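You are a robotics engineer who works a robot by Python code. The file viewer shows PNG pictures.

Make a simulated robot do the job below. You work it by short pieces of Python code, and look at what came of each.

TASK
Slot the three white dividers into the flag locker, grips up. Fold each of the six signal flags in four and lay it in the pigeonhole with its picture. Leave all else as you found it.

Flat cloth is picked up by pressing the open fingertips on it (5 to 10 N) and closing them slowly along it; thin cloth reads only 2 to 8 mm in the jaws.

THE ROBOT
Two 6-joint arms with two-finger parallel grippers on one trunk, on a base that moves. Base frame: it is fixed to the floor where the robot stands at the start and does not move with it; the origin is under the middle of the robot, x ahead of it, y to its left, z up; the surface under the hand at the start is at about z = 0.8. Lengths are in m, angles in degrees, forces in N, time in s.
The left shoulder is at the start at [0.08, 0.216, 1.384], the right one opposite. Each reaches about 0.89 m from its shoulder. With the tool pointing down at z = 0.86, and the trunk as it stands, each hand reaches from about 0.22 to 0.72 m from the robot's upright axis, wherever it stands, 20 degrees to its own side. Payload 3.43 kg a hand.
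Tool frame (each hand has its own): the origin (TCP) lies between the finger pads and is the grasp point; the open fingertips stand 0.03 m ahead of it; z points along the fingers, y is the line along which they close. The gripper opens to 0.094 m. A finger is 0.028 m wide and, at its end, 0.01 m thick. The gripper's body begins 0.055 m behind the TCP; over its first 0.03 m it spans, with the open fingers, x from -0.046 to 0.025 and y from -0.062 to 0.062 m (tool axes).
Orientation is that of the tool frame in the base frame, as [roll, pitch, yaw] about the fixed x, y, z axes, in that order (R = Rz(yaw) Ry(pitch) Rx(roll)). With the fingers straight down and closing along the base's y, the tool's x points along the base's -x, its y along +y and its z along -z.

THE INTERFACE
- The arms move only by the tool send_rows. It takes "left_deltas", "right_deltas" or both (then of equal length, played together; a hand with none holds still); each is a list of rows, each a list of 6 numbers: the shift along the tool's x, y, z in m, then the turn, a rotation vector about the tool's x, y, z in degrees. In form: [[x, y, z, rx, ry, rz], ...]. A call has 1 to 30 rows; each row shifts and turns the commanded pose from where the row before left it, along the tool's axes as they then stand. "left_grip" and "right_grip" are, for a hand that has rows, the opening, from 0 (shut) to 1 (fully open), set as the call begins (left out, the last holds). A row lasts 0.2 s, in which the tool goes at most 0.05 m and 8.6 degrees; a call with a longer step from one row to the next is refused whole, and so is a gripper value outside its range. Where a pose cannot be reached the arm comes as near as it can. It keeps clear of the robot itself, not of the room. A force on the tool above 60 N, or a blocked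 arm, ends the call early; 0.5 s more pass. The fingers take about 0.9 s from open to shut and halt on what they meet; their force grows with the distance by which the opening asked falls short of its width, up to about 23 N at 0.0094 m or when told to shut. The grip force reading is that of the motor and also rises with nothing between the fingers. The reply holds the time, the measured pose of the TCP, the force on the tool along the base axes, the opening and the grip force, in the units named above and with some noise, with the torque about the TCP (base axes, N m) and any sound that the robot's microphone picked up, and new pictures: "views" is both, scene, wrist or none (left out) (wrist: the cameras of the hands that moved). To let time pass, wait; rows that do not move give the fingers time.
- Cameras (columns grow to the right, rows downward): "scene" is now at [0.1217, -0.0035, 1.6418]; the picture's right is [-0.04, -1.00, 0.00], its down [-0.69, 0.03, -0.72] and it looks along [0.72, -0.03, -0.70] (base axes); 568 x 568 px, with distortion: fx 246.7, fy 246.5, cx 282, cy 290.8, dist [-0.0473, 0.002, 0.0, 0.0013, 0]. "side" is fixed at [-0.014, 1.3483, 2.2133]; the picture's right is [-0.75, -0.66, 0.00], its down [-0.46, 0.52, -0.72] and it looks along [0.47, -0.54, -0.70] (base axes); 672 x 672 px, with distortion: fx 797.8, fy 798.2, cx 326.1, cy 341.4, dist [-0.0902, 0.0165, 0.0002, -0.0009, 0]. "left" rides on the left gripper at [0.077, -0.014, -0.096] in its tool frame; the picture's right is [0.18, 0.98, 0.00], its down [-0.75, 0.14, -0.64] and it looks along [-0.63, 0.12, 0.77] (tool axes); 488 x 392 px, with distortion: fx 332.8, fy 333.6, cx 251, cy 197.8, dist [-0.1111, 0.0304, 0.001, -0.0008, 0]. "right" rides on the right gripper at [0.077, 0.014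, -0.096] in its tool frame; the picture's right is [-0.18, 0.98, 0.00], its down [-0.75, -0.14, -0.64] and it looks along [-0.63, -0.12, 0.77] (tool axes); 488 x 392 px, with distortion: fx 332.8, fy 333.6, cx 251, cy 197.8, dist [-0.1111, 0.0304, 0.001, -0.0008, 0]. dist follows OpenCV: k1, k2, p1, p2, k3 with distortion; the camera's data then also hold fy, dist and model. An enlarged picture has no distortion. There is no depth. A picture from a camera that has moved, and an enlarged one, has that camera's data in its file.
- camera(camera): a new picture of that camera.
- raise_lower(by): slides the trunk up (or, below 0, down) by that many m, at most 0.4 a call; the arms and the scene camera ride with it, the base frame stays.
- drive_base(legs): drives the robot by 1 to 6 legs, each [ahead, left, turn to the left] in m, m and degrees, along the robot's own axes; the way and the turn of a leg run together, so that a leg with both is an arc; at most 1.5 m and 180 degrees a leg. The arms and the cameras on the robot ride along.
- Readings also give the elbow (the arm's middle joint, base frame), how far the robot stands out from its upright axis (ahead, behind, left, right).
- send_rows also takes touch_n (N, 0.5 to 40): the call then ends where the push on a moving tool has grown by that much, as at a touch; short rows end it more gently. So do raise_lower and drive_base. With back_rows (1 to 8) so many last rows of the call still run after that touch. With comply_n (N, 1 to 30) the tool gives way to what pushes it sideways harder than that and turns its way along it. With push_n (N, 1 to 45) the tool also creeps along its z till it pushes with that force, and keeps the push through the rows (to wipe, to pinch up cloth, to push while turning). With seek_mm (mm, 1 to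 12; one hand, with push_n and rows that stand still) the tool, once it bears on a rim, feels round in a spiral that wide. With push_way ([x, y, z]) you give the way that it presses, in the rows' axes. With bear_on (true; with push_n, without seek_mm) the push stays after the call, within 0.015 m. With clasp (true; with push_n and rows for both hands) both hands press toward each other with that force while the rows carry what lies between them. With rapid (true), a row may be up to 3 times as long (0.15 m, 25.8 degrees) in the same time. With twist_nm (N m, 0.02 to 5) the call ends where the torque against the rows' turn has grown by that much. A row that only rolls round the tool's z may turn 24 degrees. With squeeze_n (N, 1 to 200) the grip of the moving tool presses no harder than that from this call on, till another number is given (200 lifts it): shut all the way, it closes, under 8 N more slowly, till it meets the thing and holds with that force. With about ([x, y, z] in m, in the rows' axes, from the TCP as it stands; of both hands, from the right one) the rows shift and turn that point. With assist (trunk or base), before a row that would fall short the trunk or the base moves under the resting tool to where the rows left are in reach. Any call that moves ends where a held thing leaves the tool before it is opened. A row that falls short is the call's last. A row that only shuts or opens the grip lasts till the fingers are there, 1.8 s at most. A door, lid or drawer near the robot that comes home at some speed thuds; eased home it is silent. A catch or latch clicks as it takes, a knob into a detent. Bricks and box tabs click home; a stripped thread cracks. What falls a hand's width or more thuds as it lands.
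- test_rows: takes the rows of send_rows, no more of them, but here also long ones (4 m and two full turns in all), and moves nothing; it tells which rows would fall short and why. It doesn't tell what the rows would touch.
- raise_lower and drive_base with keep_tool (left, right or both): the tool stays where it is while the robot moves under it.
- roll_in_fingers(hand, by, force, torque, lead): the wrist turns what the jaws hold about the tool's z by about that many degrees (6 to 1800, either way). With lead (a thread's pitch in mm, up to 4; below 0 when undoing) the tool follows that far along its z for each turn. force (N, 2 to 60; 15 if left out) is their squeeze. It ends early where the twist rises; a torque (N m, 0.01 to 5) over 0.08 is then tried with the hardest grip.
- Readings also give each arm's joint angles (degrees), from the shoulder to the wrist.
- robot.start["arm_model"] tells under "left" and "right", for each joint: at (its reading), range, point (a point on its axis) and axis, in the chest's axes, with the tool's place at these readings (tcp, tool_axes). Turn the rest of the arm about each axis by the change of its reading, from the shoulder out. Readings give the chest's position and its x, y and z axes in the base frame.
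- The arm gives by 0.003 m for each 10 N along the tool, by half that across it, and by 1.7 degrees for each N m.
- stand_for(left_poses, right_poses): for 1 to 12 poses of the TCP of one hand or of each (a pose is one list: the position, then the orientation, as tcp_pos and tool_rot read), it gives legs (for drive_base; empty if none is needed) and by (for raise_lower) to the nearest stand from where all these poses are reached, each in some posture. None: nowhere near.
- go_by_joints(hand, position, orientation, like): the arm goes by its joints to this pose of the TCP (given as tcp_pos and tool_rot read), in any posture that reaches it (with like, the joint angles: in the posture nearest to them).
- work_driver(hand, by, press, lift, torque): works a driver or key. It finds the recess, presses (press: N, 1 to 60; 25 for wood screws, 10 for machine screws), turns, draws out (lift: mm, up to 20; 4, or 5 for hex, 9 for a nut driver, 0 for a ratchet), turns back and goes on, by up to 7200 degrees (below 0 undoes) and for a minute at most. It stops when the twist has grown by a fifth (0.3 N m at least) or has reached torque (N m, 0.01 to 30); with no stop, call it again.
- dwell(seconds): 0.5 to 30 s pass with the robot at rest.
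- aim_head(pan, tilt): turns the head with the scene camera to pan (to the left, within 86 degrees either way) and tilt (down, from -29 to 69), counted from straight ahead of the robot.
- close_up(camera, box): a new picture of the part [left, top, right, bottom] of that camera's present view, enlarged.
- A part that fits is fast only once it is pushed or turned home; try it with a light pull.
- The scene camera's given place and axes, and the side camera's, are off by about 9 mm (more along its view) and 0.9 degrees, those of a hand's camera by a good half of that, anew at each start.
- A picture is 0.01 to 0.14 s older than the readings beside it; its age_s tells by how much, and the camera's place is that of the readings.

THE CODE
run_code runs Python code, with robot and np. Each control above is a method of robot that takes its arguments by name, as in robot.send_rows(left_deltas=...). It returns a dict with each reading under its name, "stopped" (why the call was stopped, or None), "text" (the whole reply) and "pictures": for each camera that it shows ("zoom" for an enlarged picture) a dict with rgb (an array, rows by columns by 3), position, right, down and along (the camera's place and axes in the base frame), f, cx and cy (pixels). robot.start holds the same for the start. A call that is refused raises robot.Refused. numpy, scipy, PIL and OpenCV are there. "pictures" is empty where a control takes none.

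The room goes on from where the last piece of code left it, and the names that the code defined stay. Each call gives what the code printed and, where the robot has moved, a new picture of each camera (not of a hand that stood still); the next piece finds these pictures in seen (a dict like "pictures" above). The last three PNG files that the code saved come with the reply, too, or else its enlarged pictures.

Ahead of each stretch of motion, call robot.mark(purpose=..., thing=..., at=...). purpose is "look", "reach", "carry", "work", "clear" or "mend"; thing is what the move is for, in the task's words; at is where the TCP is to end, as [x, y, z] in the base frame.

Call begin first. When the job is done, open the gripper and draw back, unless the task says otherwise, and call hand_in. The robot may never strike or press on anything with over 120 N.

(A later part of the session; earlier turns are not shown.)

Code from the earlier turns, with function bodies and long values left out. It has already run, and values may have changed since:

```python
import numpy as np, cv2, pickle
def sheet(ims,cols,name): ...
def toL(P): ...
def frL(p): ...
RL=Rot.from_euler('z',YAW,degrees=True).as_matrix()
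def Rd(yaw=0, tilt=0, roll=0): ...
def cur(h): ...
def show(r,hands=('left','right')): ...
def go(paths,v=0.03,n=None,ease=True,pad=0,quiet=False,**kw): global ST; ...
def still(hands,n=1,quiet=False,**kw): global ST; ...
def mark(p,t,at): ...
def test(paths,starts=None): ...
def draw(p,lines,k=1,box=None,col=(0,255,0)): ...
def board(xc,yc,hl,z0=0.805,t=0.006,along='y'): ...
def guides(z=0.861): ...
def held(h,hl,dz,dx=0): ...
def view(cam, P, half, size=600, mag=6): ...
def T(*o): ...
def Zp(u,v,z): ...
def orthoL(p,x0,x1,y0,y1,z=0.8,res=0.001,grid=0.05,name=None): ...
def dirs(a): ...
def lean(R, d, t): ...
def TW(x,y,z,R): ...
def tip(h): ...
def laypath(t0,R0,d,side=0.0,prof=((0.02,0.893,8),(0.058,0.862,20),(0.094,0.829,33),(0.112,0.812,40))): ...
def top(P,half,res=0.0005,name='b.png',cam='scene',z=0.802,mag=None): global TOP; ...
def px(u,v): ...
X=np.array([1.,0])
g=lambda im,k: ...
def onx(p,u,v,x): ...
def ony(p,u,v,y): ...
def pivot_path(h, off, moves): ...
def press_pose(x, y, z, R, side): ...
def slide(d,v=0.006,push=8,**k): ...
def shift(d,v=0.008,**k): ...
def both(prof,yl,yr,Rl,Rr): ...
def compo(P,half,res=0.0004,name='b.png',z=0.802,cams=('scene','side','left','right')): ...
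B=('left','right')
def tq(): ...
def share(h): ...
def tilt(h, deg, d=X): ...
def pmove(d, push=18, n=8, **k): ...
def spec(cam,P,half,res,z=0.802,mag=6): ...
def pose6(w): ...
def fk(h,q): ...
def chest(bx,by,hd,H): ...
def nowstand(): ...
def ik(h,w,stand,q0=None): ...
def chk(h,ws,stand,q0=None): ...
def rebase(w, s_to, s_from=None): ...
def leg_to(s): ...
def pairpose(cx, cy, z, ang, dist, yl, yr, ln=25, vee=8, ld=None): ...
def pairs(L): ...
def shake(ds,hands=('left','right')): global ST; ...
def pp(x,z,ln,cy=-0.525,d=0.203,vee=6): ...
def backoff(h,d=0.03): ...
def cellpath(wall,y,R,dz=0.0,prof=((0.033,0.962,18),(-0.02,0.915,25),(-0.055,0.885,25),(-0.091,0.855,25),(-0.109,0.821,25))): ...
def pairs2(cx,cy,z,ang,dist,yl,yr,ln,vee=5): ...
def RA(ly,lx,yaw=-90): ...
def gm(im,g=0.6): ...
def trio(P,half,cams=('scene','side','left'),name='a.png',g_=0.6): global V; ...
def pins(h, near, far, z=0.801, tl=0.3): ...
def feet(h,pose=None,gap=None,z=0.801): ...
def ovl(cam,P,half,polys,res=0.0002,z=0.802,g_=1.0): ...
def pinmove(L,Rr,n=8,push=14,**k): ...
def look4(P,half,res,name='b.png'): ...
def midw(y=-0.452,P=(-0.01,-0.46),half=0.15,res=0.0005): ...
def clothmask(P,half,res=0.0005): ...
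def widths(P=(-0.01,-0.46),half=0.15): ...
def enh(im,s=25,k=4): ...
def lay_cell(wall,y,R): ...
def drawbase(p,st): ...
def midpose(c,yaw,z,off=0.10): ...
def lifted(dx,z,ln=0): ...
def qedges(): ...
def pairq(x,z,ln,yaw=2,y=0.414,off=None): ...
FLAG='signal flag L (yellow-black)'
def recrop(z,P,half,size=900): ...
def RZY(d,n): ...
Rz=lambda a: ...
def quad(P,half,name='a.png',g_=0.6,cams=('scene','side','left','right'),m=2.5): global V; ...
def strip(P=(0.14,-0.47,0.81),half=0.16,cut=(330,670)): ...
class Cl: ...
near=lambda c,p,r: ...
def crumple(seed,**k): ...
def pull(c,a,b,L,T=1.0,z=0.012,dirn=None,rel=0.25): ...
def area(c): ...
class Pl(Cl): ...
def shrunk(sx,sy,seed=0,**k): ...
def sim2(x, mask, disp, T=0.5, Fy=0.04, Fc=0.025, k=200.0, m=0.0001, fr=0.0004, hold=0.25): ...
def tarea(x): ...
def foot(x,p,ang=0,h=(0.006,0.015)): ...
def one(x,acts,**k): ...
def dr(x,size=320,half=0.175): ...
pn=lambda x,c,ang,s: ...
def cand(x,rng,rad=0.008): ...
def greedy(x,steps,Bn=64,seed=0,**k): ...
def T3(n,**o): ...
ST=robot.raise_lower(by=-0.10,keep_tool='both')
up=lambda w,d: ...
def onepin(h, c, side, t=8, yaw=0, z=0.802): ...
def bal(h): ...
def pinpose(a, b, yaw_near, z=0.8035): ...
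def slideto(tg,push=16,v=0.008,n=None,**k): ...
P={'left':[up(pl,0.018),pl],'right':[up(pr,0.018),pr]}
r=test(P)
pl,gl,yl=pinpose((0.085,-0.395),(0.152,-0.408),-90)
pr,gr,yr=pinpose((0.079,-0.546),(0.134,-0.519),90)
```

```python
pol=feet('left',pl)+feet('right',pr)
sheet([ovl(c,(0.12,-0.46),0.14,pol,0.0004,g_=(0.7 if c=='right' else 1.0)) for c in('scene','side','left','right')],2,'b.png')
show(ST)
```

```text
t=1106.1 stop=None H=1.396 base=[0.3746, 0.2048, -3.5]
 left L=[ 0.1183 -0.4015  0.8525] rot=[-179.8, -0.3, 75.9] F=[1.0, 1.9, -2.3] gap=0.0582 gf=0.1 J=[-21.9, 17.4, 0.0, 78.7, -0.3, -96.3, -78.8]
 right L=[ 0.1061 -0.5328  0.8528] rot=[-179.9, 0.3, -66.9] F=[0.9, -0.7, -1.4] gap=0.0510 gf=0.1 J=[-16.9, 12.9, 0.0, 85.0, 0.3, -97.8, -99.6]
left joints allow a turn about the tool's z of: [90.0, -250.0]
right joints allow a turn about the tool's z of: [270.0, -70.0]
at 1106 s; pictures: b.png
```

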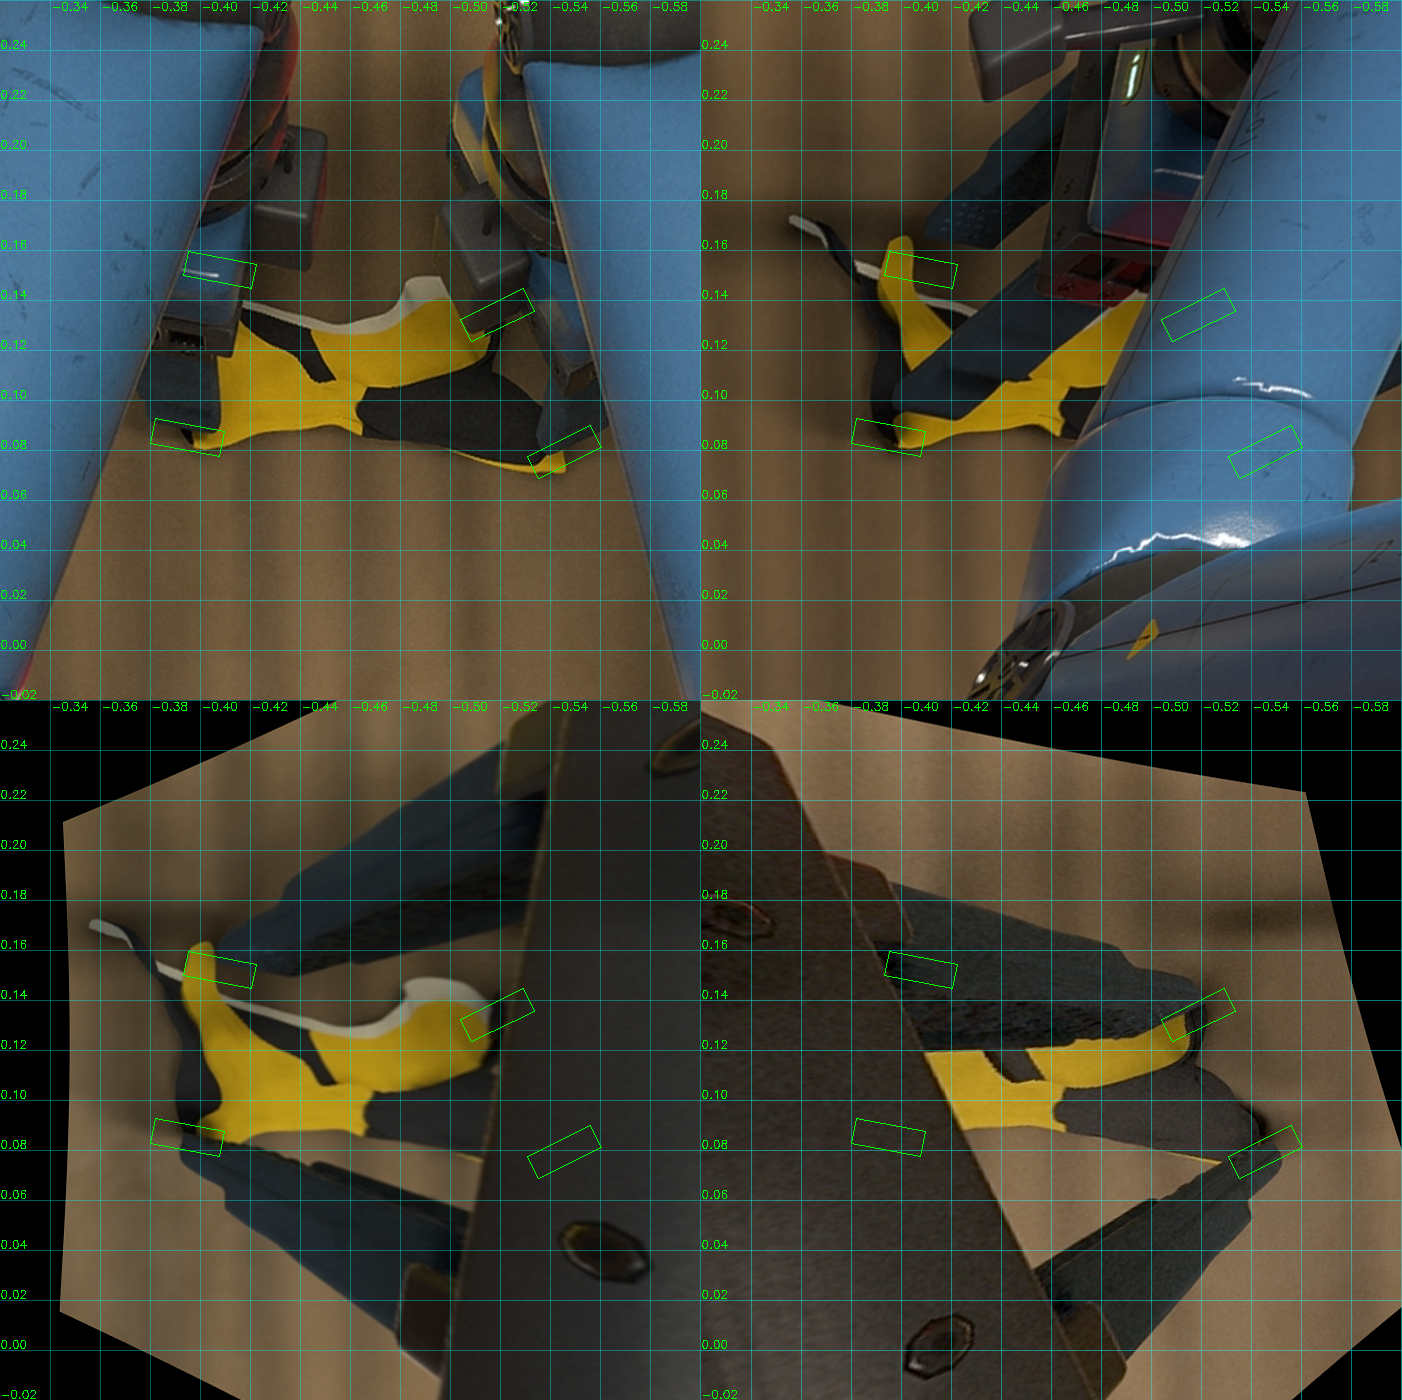

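```python
mark('mend',FLAG,toL(pl[0]))
go({'left':[pl],'right':[pr]},v=0.012,quiet=True)
still(B,6,push_n=22,quiet=True); bal('left'); bal('right')
look4((0.12,-0.46),0.14,0.0004)
```

```text
left F [-1.6  4.5 24.2] load share to the far/left finger -0.36 tilt -0.20 tip [ 0.1184 -0.4015  0.801 ] gap 0.0584
right F [ 0.2 -4.7 21.3] load share to the far/left finger -0.39 tilt 0.20 tip [ 0.1069 -0.5325  0.8014] gap 0.0508
at 1109 s; pictures: scene, right, left, side, b.png
```

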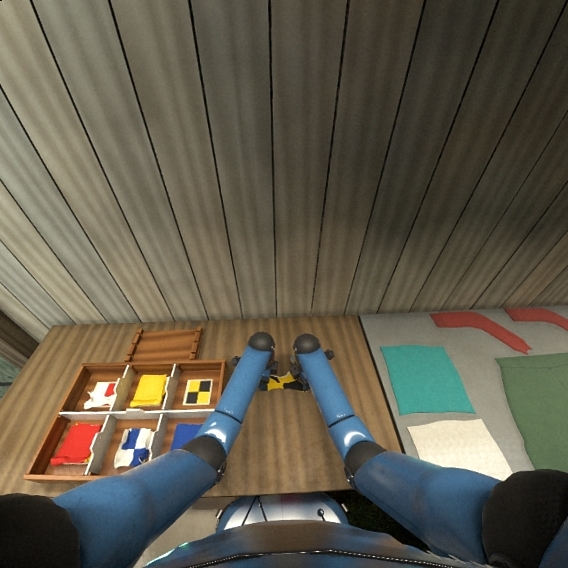

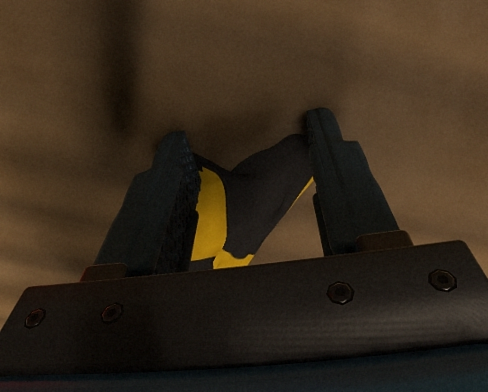

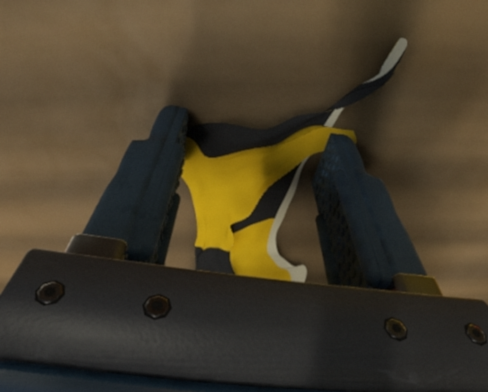

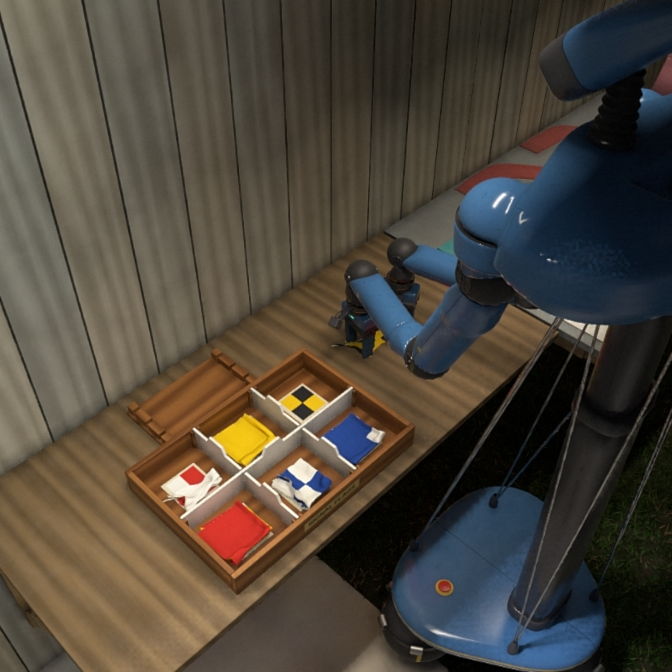

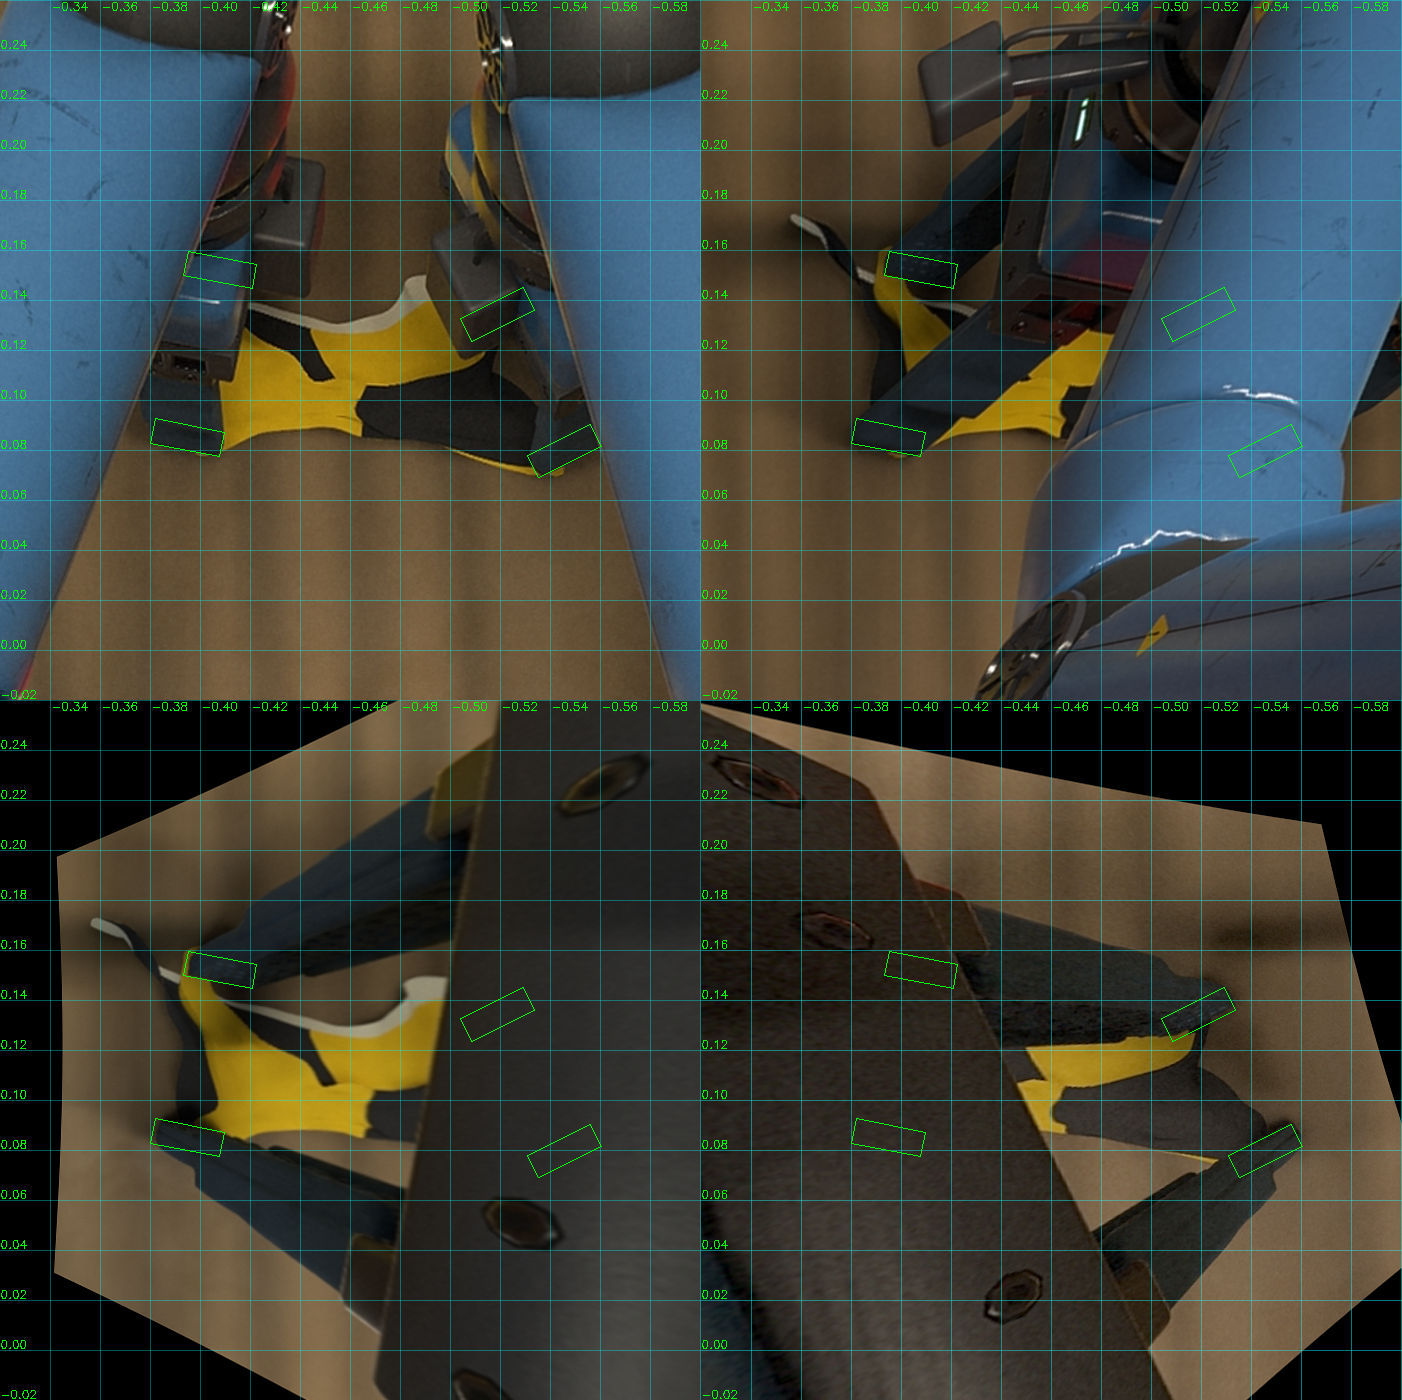

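```python
slideto({'left':(0.12,-0.389,-95),'right':(0.113,-0.547,104)},push=22,n=10,left_grip=0.75,right_grip=0.73)
look4((0.12,-0.46),0.14,0.0004)
```

```text
left F [ 1.4 -7.  21.7] load share to the far/left finger -0.81 tilt -0.10 tip [ 0.1202 -0.3943  0.8009] gap 0.07
right F [-0.7  5.7 20.4] load share to the far/left finger -0.82 tilt 0.10 tip [ 0.1119 -0.5431  0.8012] gap 0.0688
at 1111 s; pictures: scene, right, left, side, b.png
```

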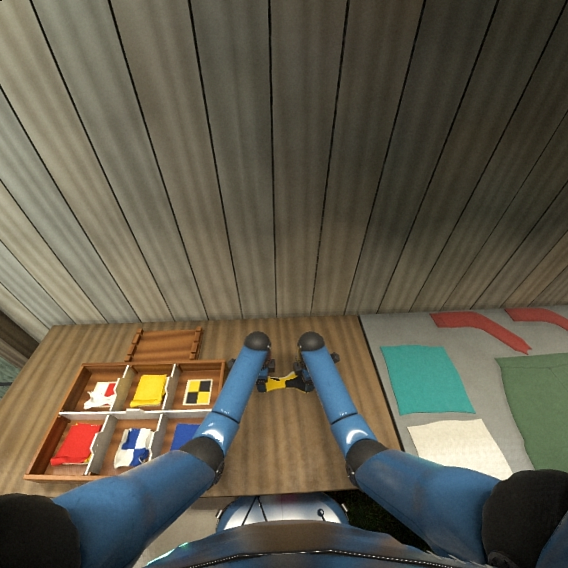

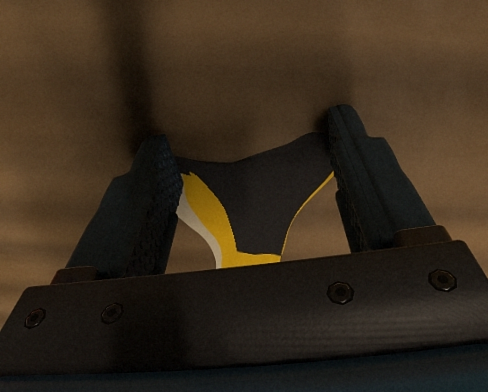

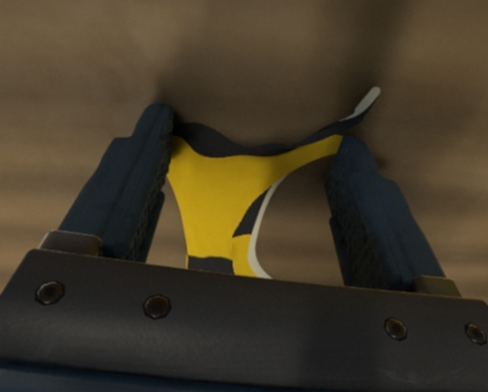

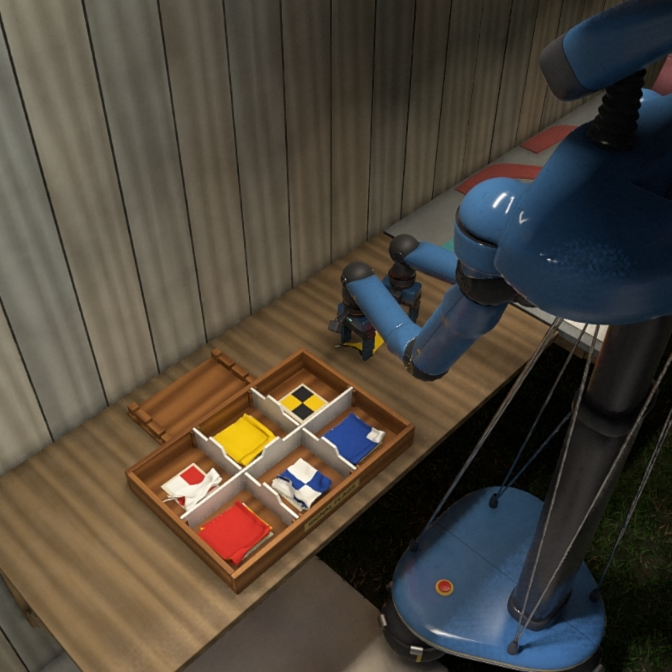

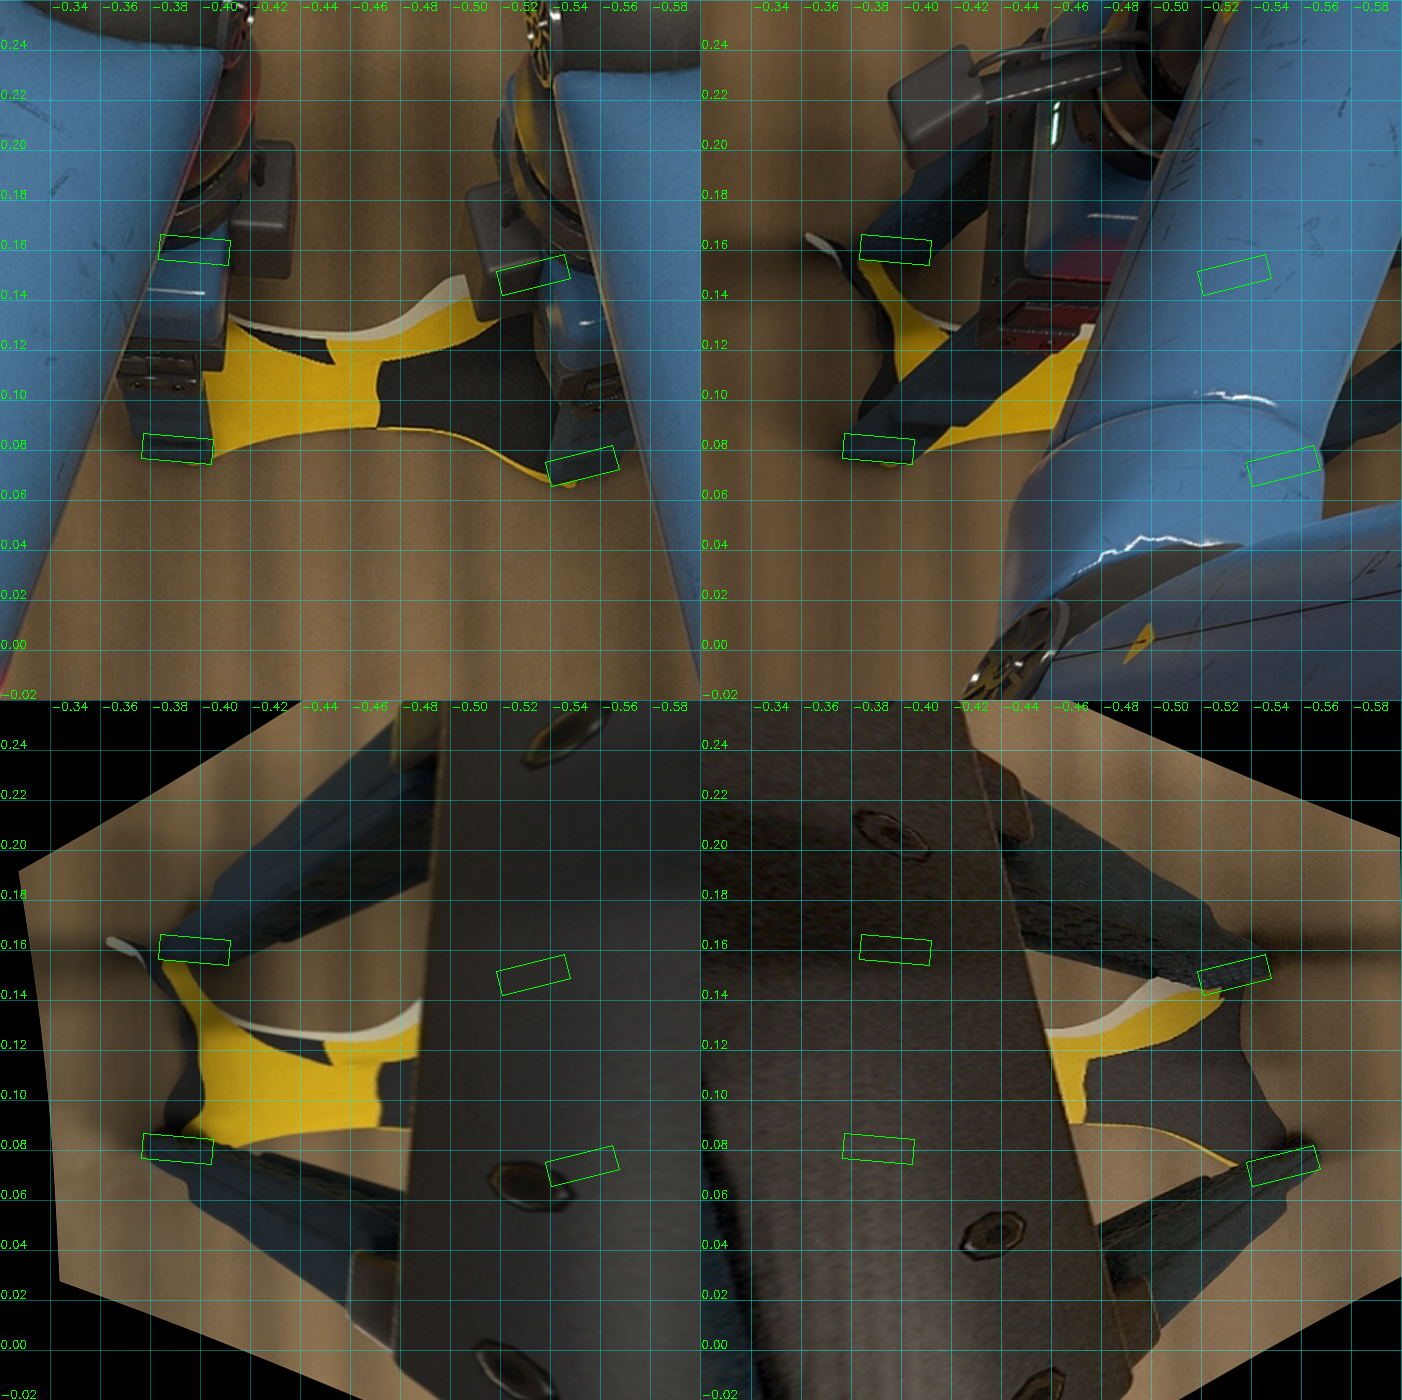

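```python
p,R=cur('left')
mark('mend',FLAG,toL(p)+np.array([0,0,0.012]))
go({'left':[(p+np.array([0,0,0.02])+RL@np.array([0,-0.003,0]),R)]},v=0.012,quiet=True); bal('left'); bal('right')
look4((0.12,-0.41),0.08,0.00025)
```

```text
left F [ 0.   1.3 -2.2] load share to the far/left finger -1.09 tilt 0.50 tip [ 0.1202 -0.3929  0.8071] gap 0.0704
right F [-2.7  3.9 22.6] load share to the far/left finger -0.63 tilt 0.10 tip [ 0.1126 -0.5432  0.8012] gap 0.0688
at 1112 s; pictures: scene, left, side, b.png
```

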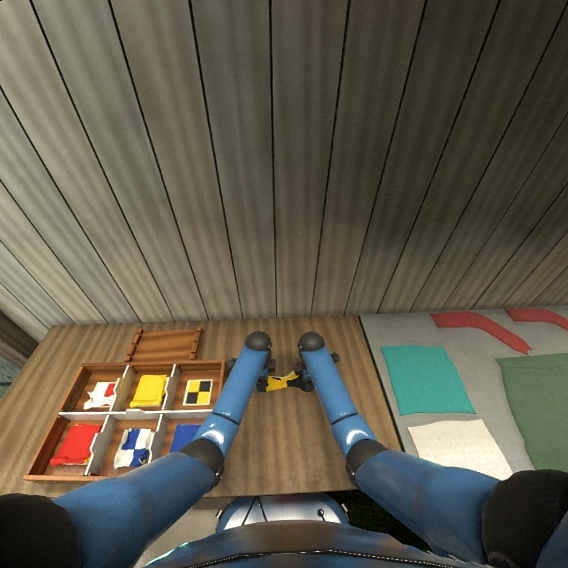

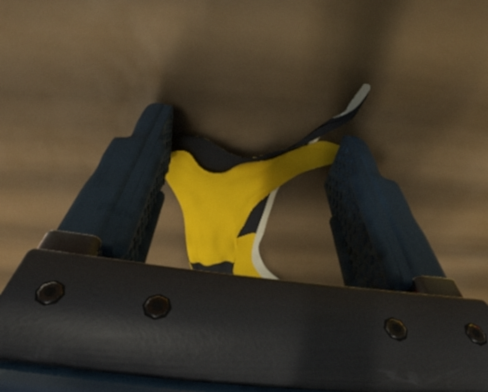

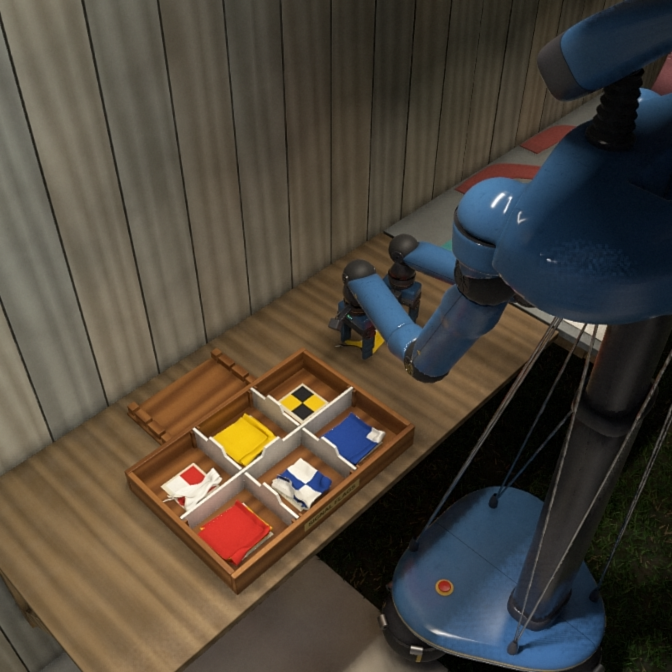

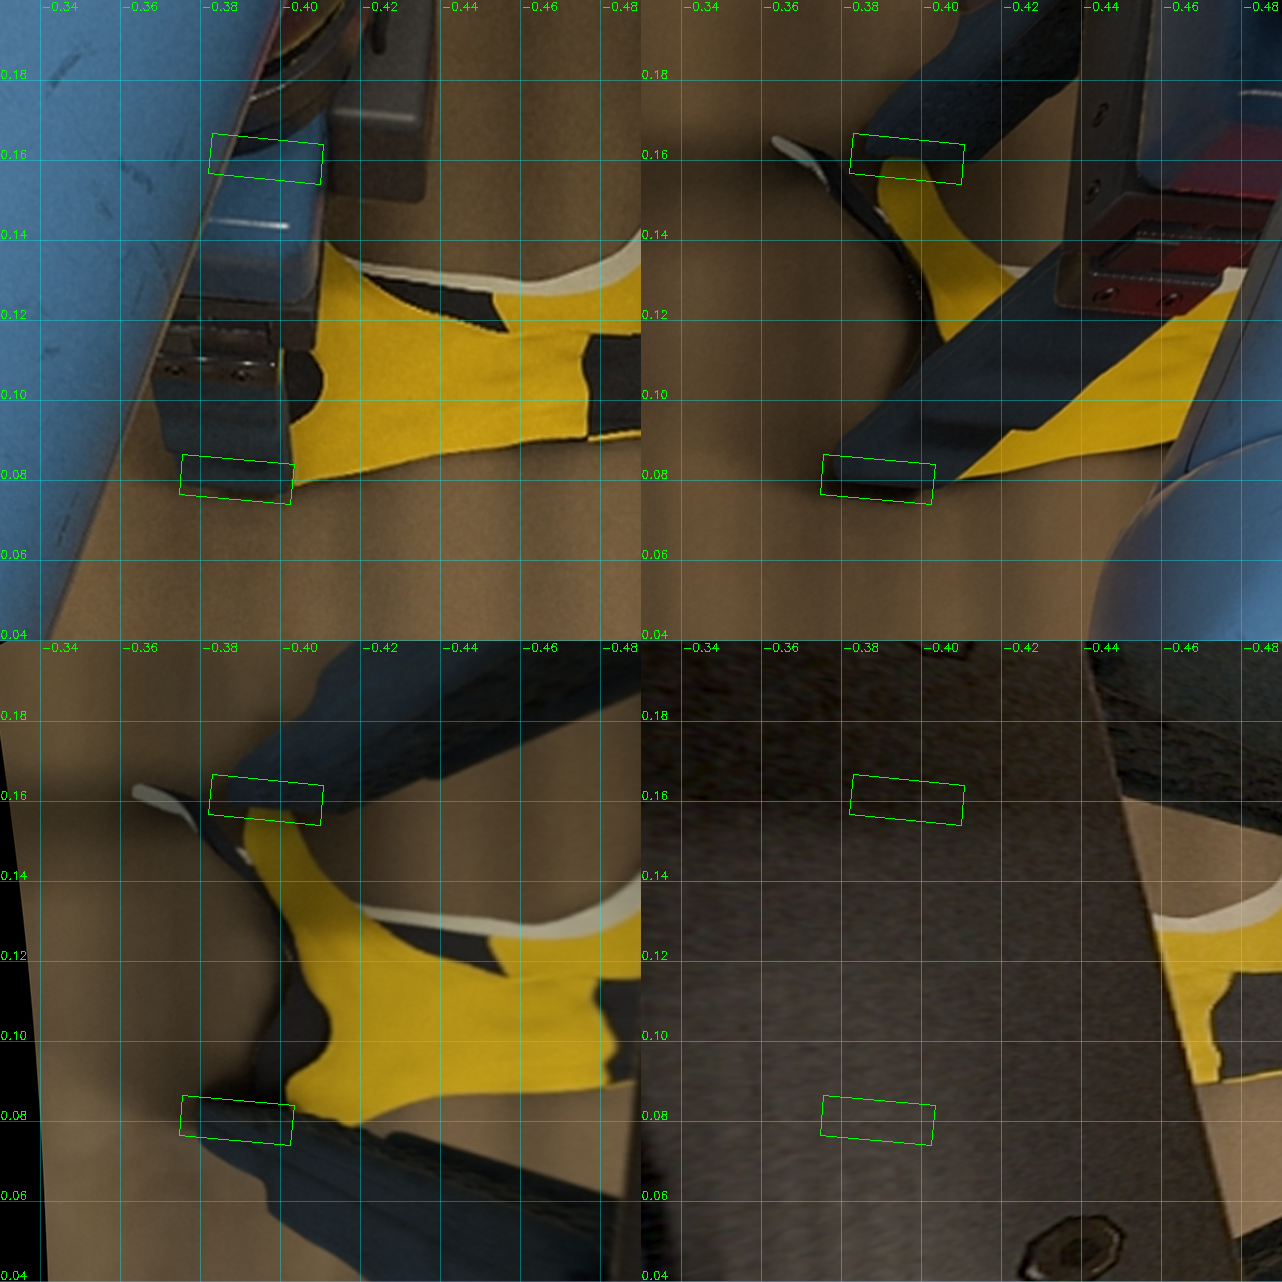

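```python
def Rp(yaw,t=0.6): return lean(Rd(yaw),-X,t)
def slideto(tg,push=16,v=0.008,n=None,t=0.6,**k):
    w={h:[(np.array([*(frL([c[0],c[1],0])-0.03*Rp(c[2],t)[:,2])[:2],zc[h]]),Rp(c[2],t))] for h,c in tg.items() for zc in [{h:cur(h)[0][2]}]}
    mark('mend',FLAG,toL(list(w.values())[0][0][0])); go(w,v=v,n=n,push_n=push,quiet=True,**k)
    for h in w: bal(h)
    if ST['stopped']: print('STOP',ST['stopped'])
pl,gl,yl=pinpose((0.086,-0.406),(0.154,-0.404),-90); print(gl,yl)
pl=TW(0.12,-0.405,0.8035,Rp(yl))
mark('mend',FLAG,toL(pl[0]))
go({'left':[(0.5*(cur('left')[0]+pl[0])+np.array([0,0,0.011]),pl[1]),up(pl,0.009),pl]},v=0.012,left_grip=gl,quiet=True)
still(['left'],6,push_n=22,quiet=True); bal('left'); bal('right')
look4((0.12,-0.46),0.14,0.0004)
```

```text
0.6173341000721254 -88.3153156821037
left F [-4.4  3.4 19.8] load share to the far/left finger 0.19 tilt -0.40 tip [ 0.1207 -0.4054  0.801 ] gap 0.058
right F [ 1.   3.6 20.2] load share to the far/left finger -0.96 tilt 0.10 tip [ 0.1123 -0.5434  0.8012] gap 0.0688
at 1116 s; pictures: scene, left, side, b.png
```

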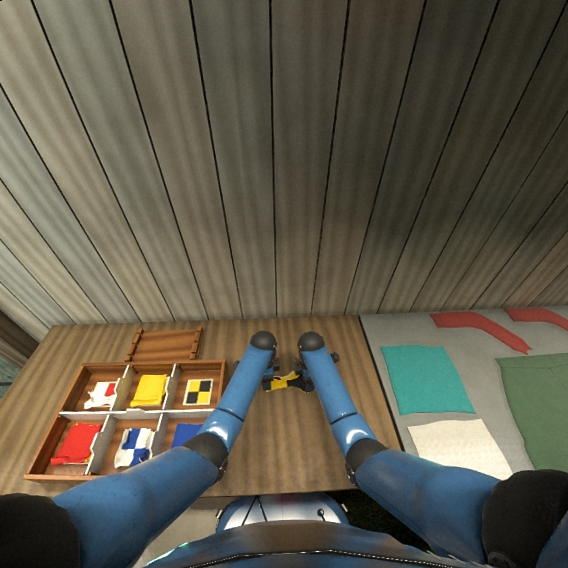

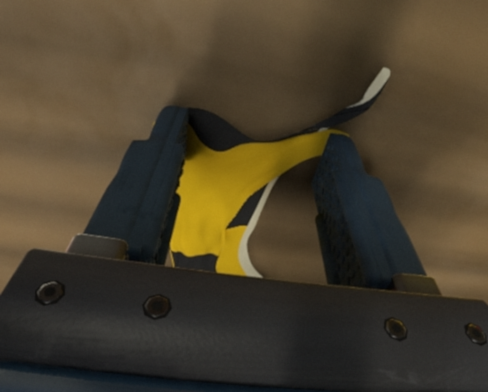

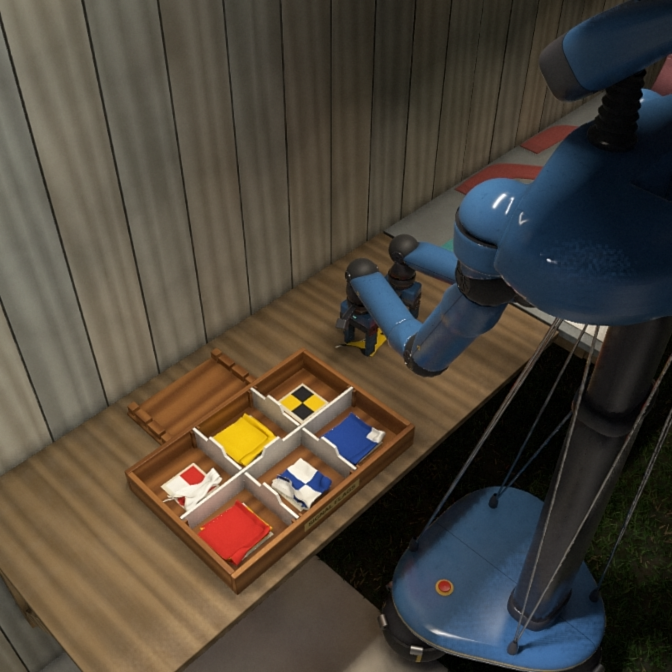

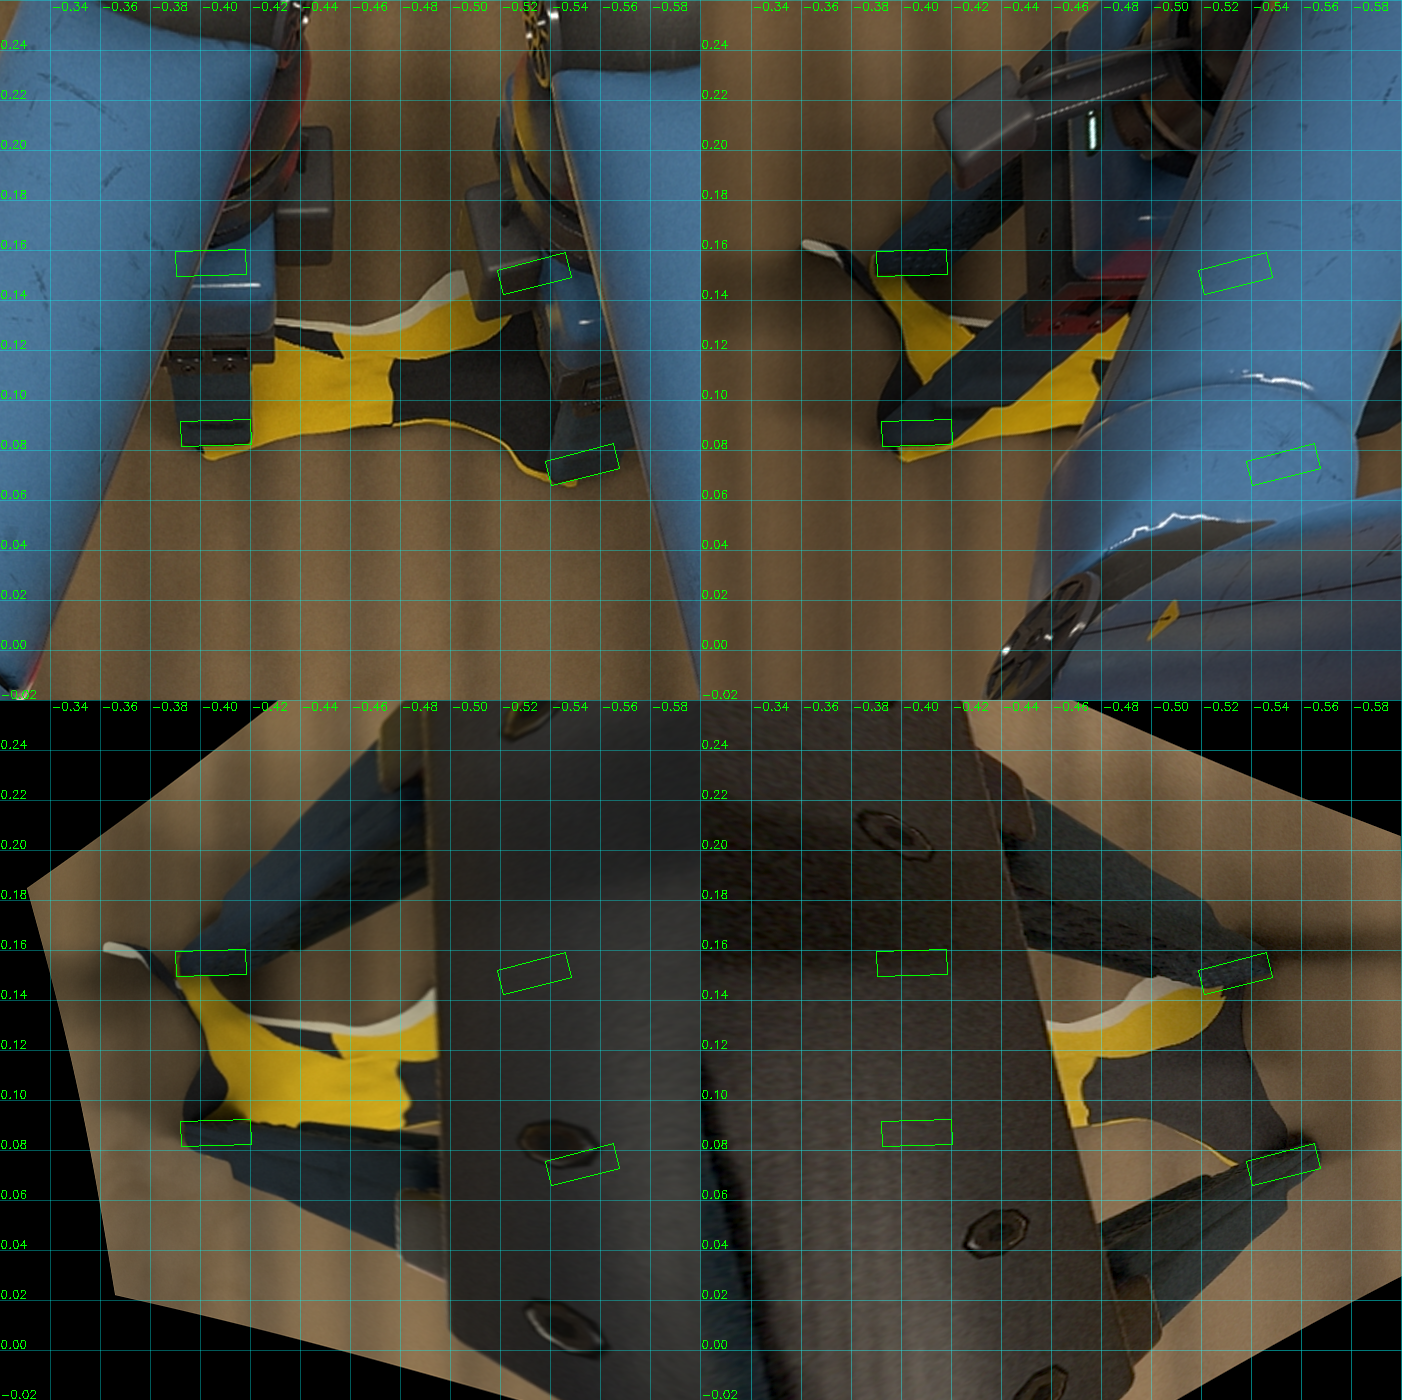

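```python
slideto({'left':(0.118,-0.40,-90),'right':(0.118,-0.578,94)},push=22,n=14,left_grip=0.8,right_grip=0.9)
look4((0.12,-0.48),0.14,0.0004)
```

```text
left F [ 1.8 -5.9 21.5] load share to the far/left finger 0.06 tilt -0.20 tip [ 0.1214 -0.4038  0.801 ] gap 0.0742
right F [ 3.4 13.8 22.3] load share to the far/left finger -0.77 tilt -0.60 tip [ 0.1182 -0.5758  0.8005] gap 0.0844
at 1119 s; pictures: scene, right, left, side, b.png
```

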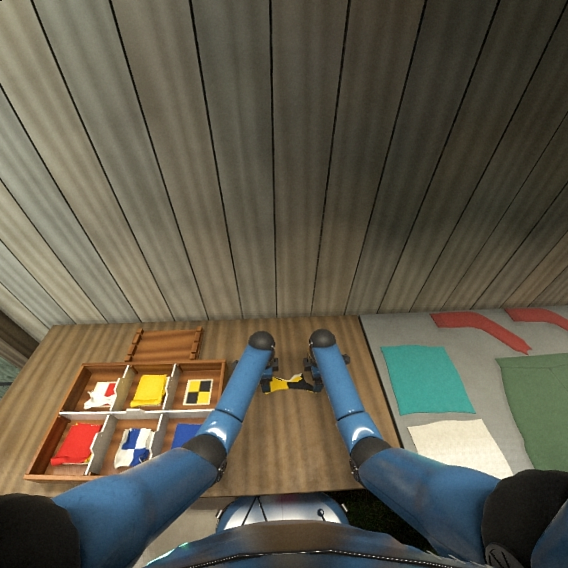

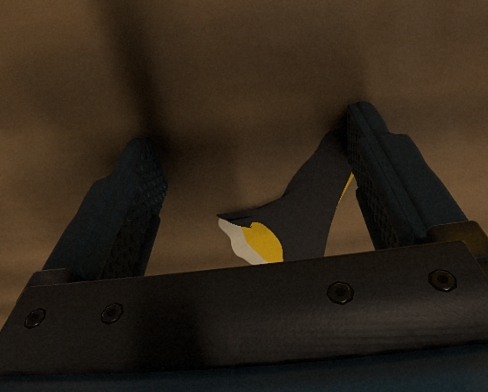

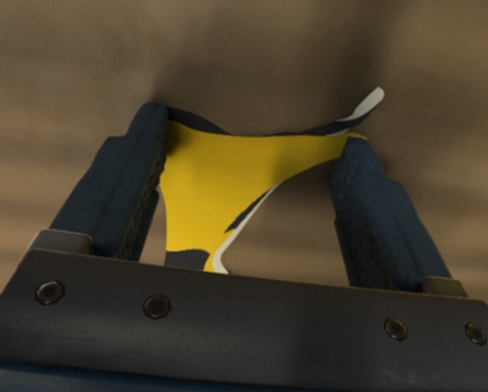

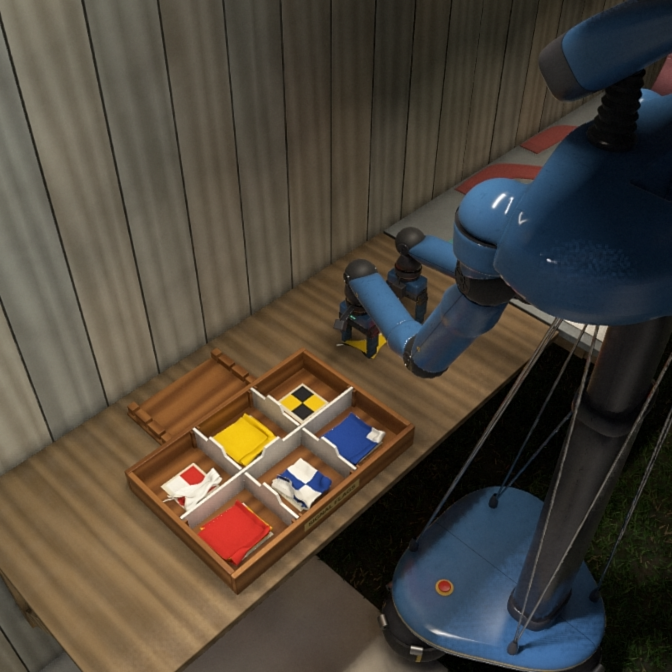

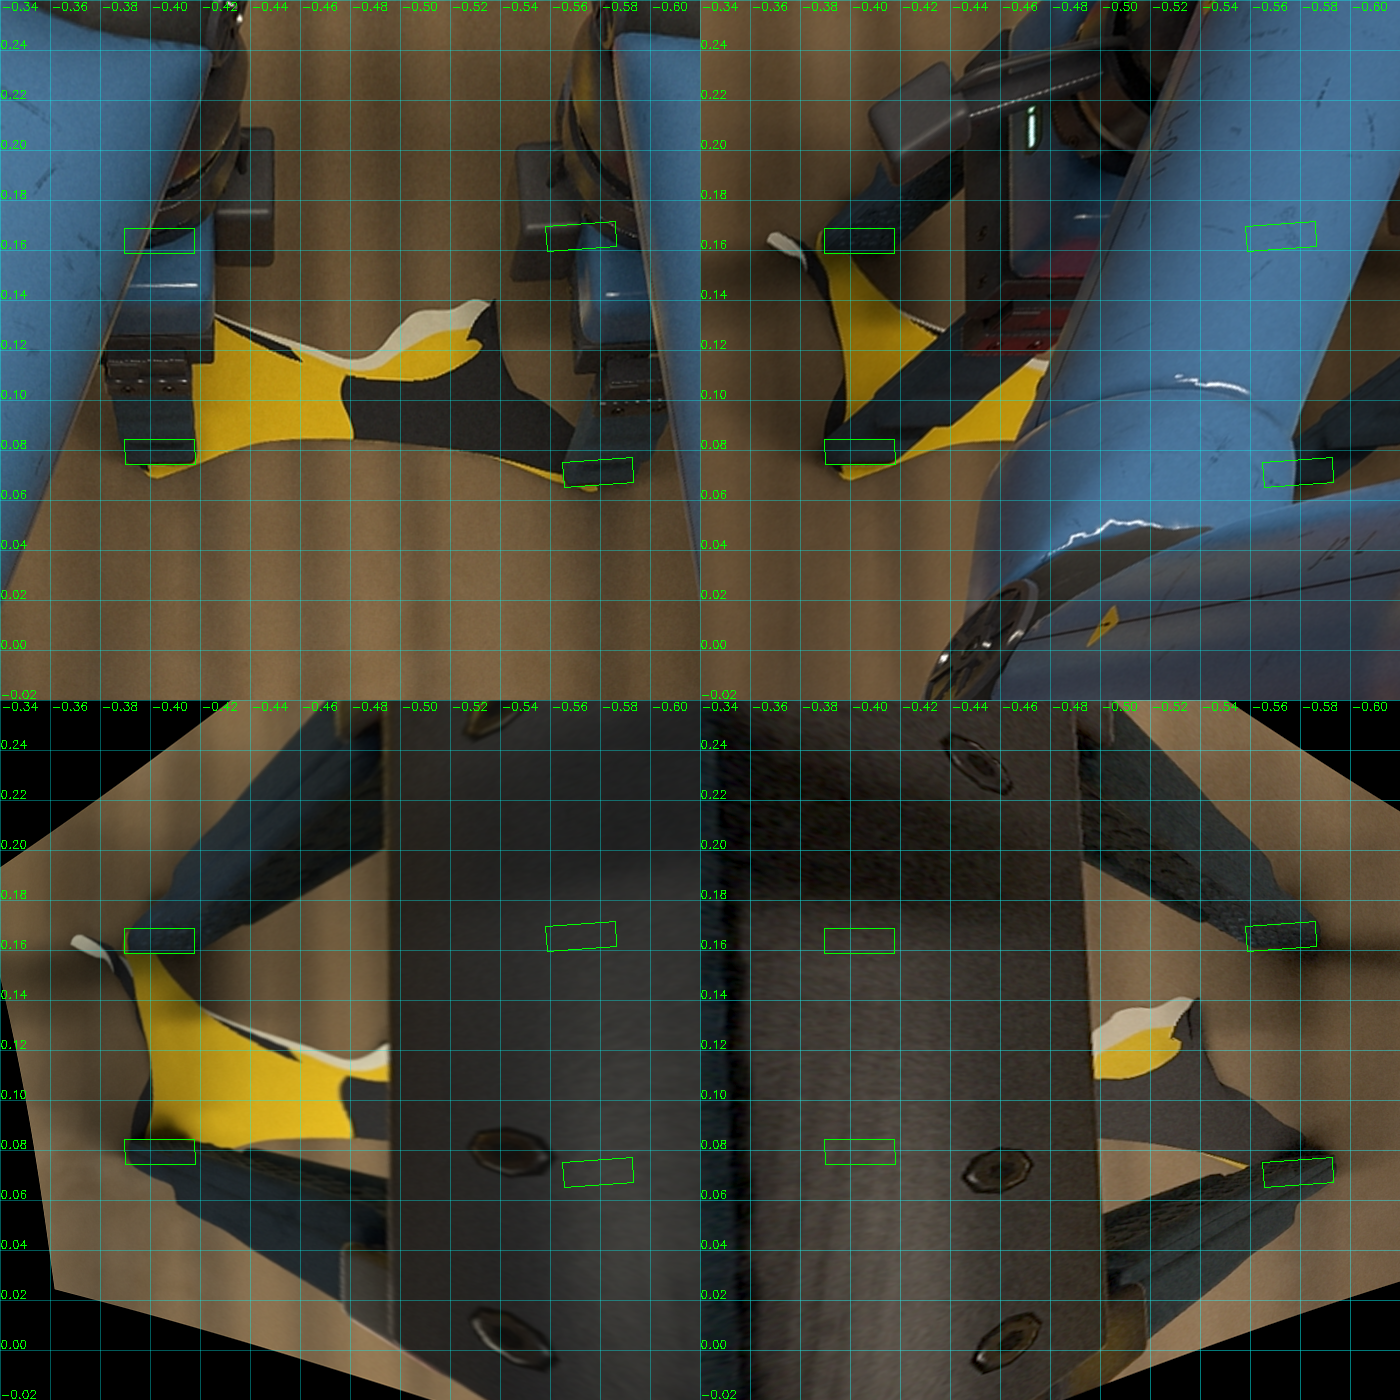

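```python
pr,gr,yr=pinpose((0.076,-0.56),(0.129,-0.529),110); print(gr,yr)
m=toL(pr[0]); pr=TW(m[0],m[1],0.8035,Rp(yr,1.2))
p,R=cur('right')
mark('mend',FLAG,toL(up(pr,0.018)[0]))
go({'right':[(p+np.array([0,0,0.022]),R)]},v=0.012,quiet=True)
go({'right':[up(pr,0.018)]},v=0.015,right_grip=gr,quiet=True); bal('left'); bal('right')
pol=feet('left')+feet('right',pr)
sheet([ovl(c,(0.11,-0.53),0.08,pol,0.00025,g_=(0.7 if c=='right' else 1.0)) for c in('scene','right')],2,'b.png')
```

```text
0.546811975872713 120.32360686255001
left F [-2.4 -3.7 23.7] load share to the far/left finger 0.43 tilt -0.20 tip [ 0.1216 -0.4039  0.8009] gap 0.0744
right F [ 2.  -0.1 -0.5] load share to the far/left finger 11.40 tilt -0.80 tip [ 0.102  -0.5439  0.8216] gap 0.0516
at 1123 s; pictures: scene, right, side, b.png
```

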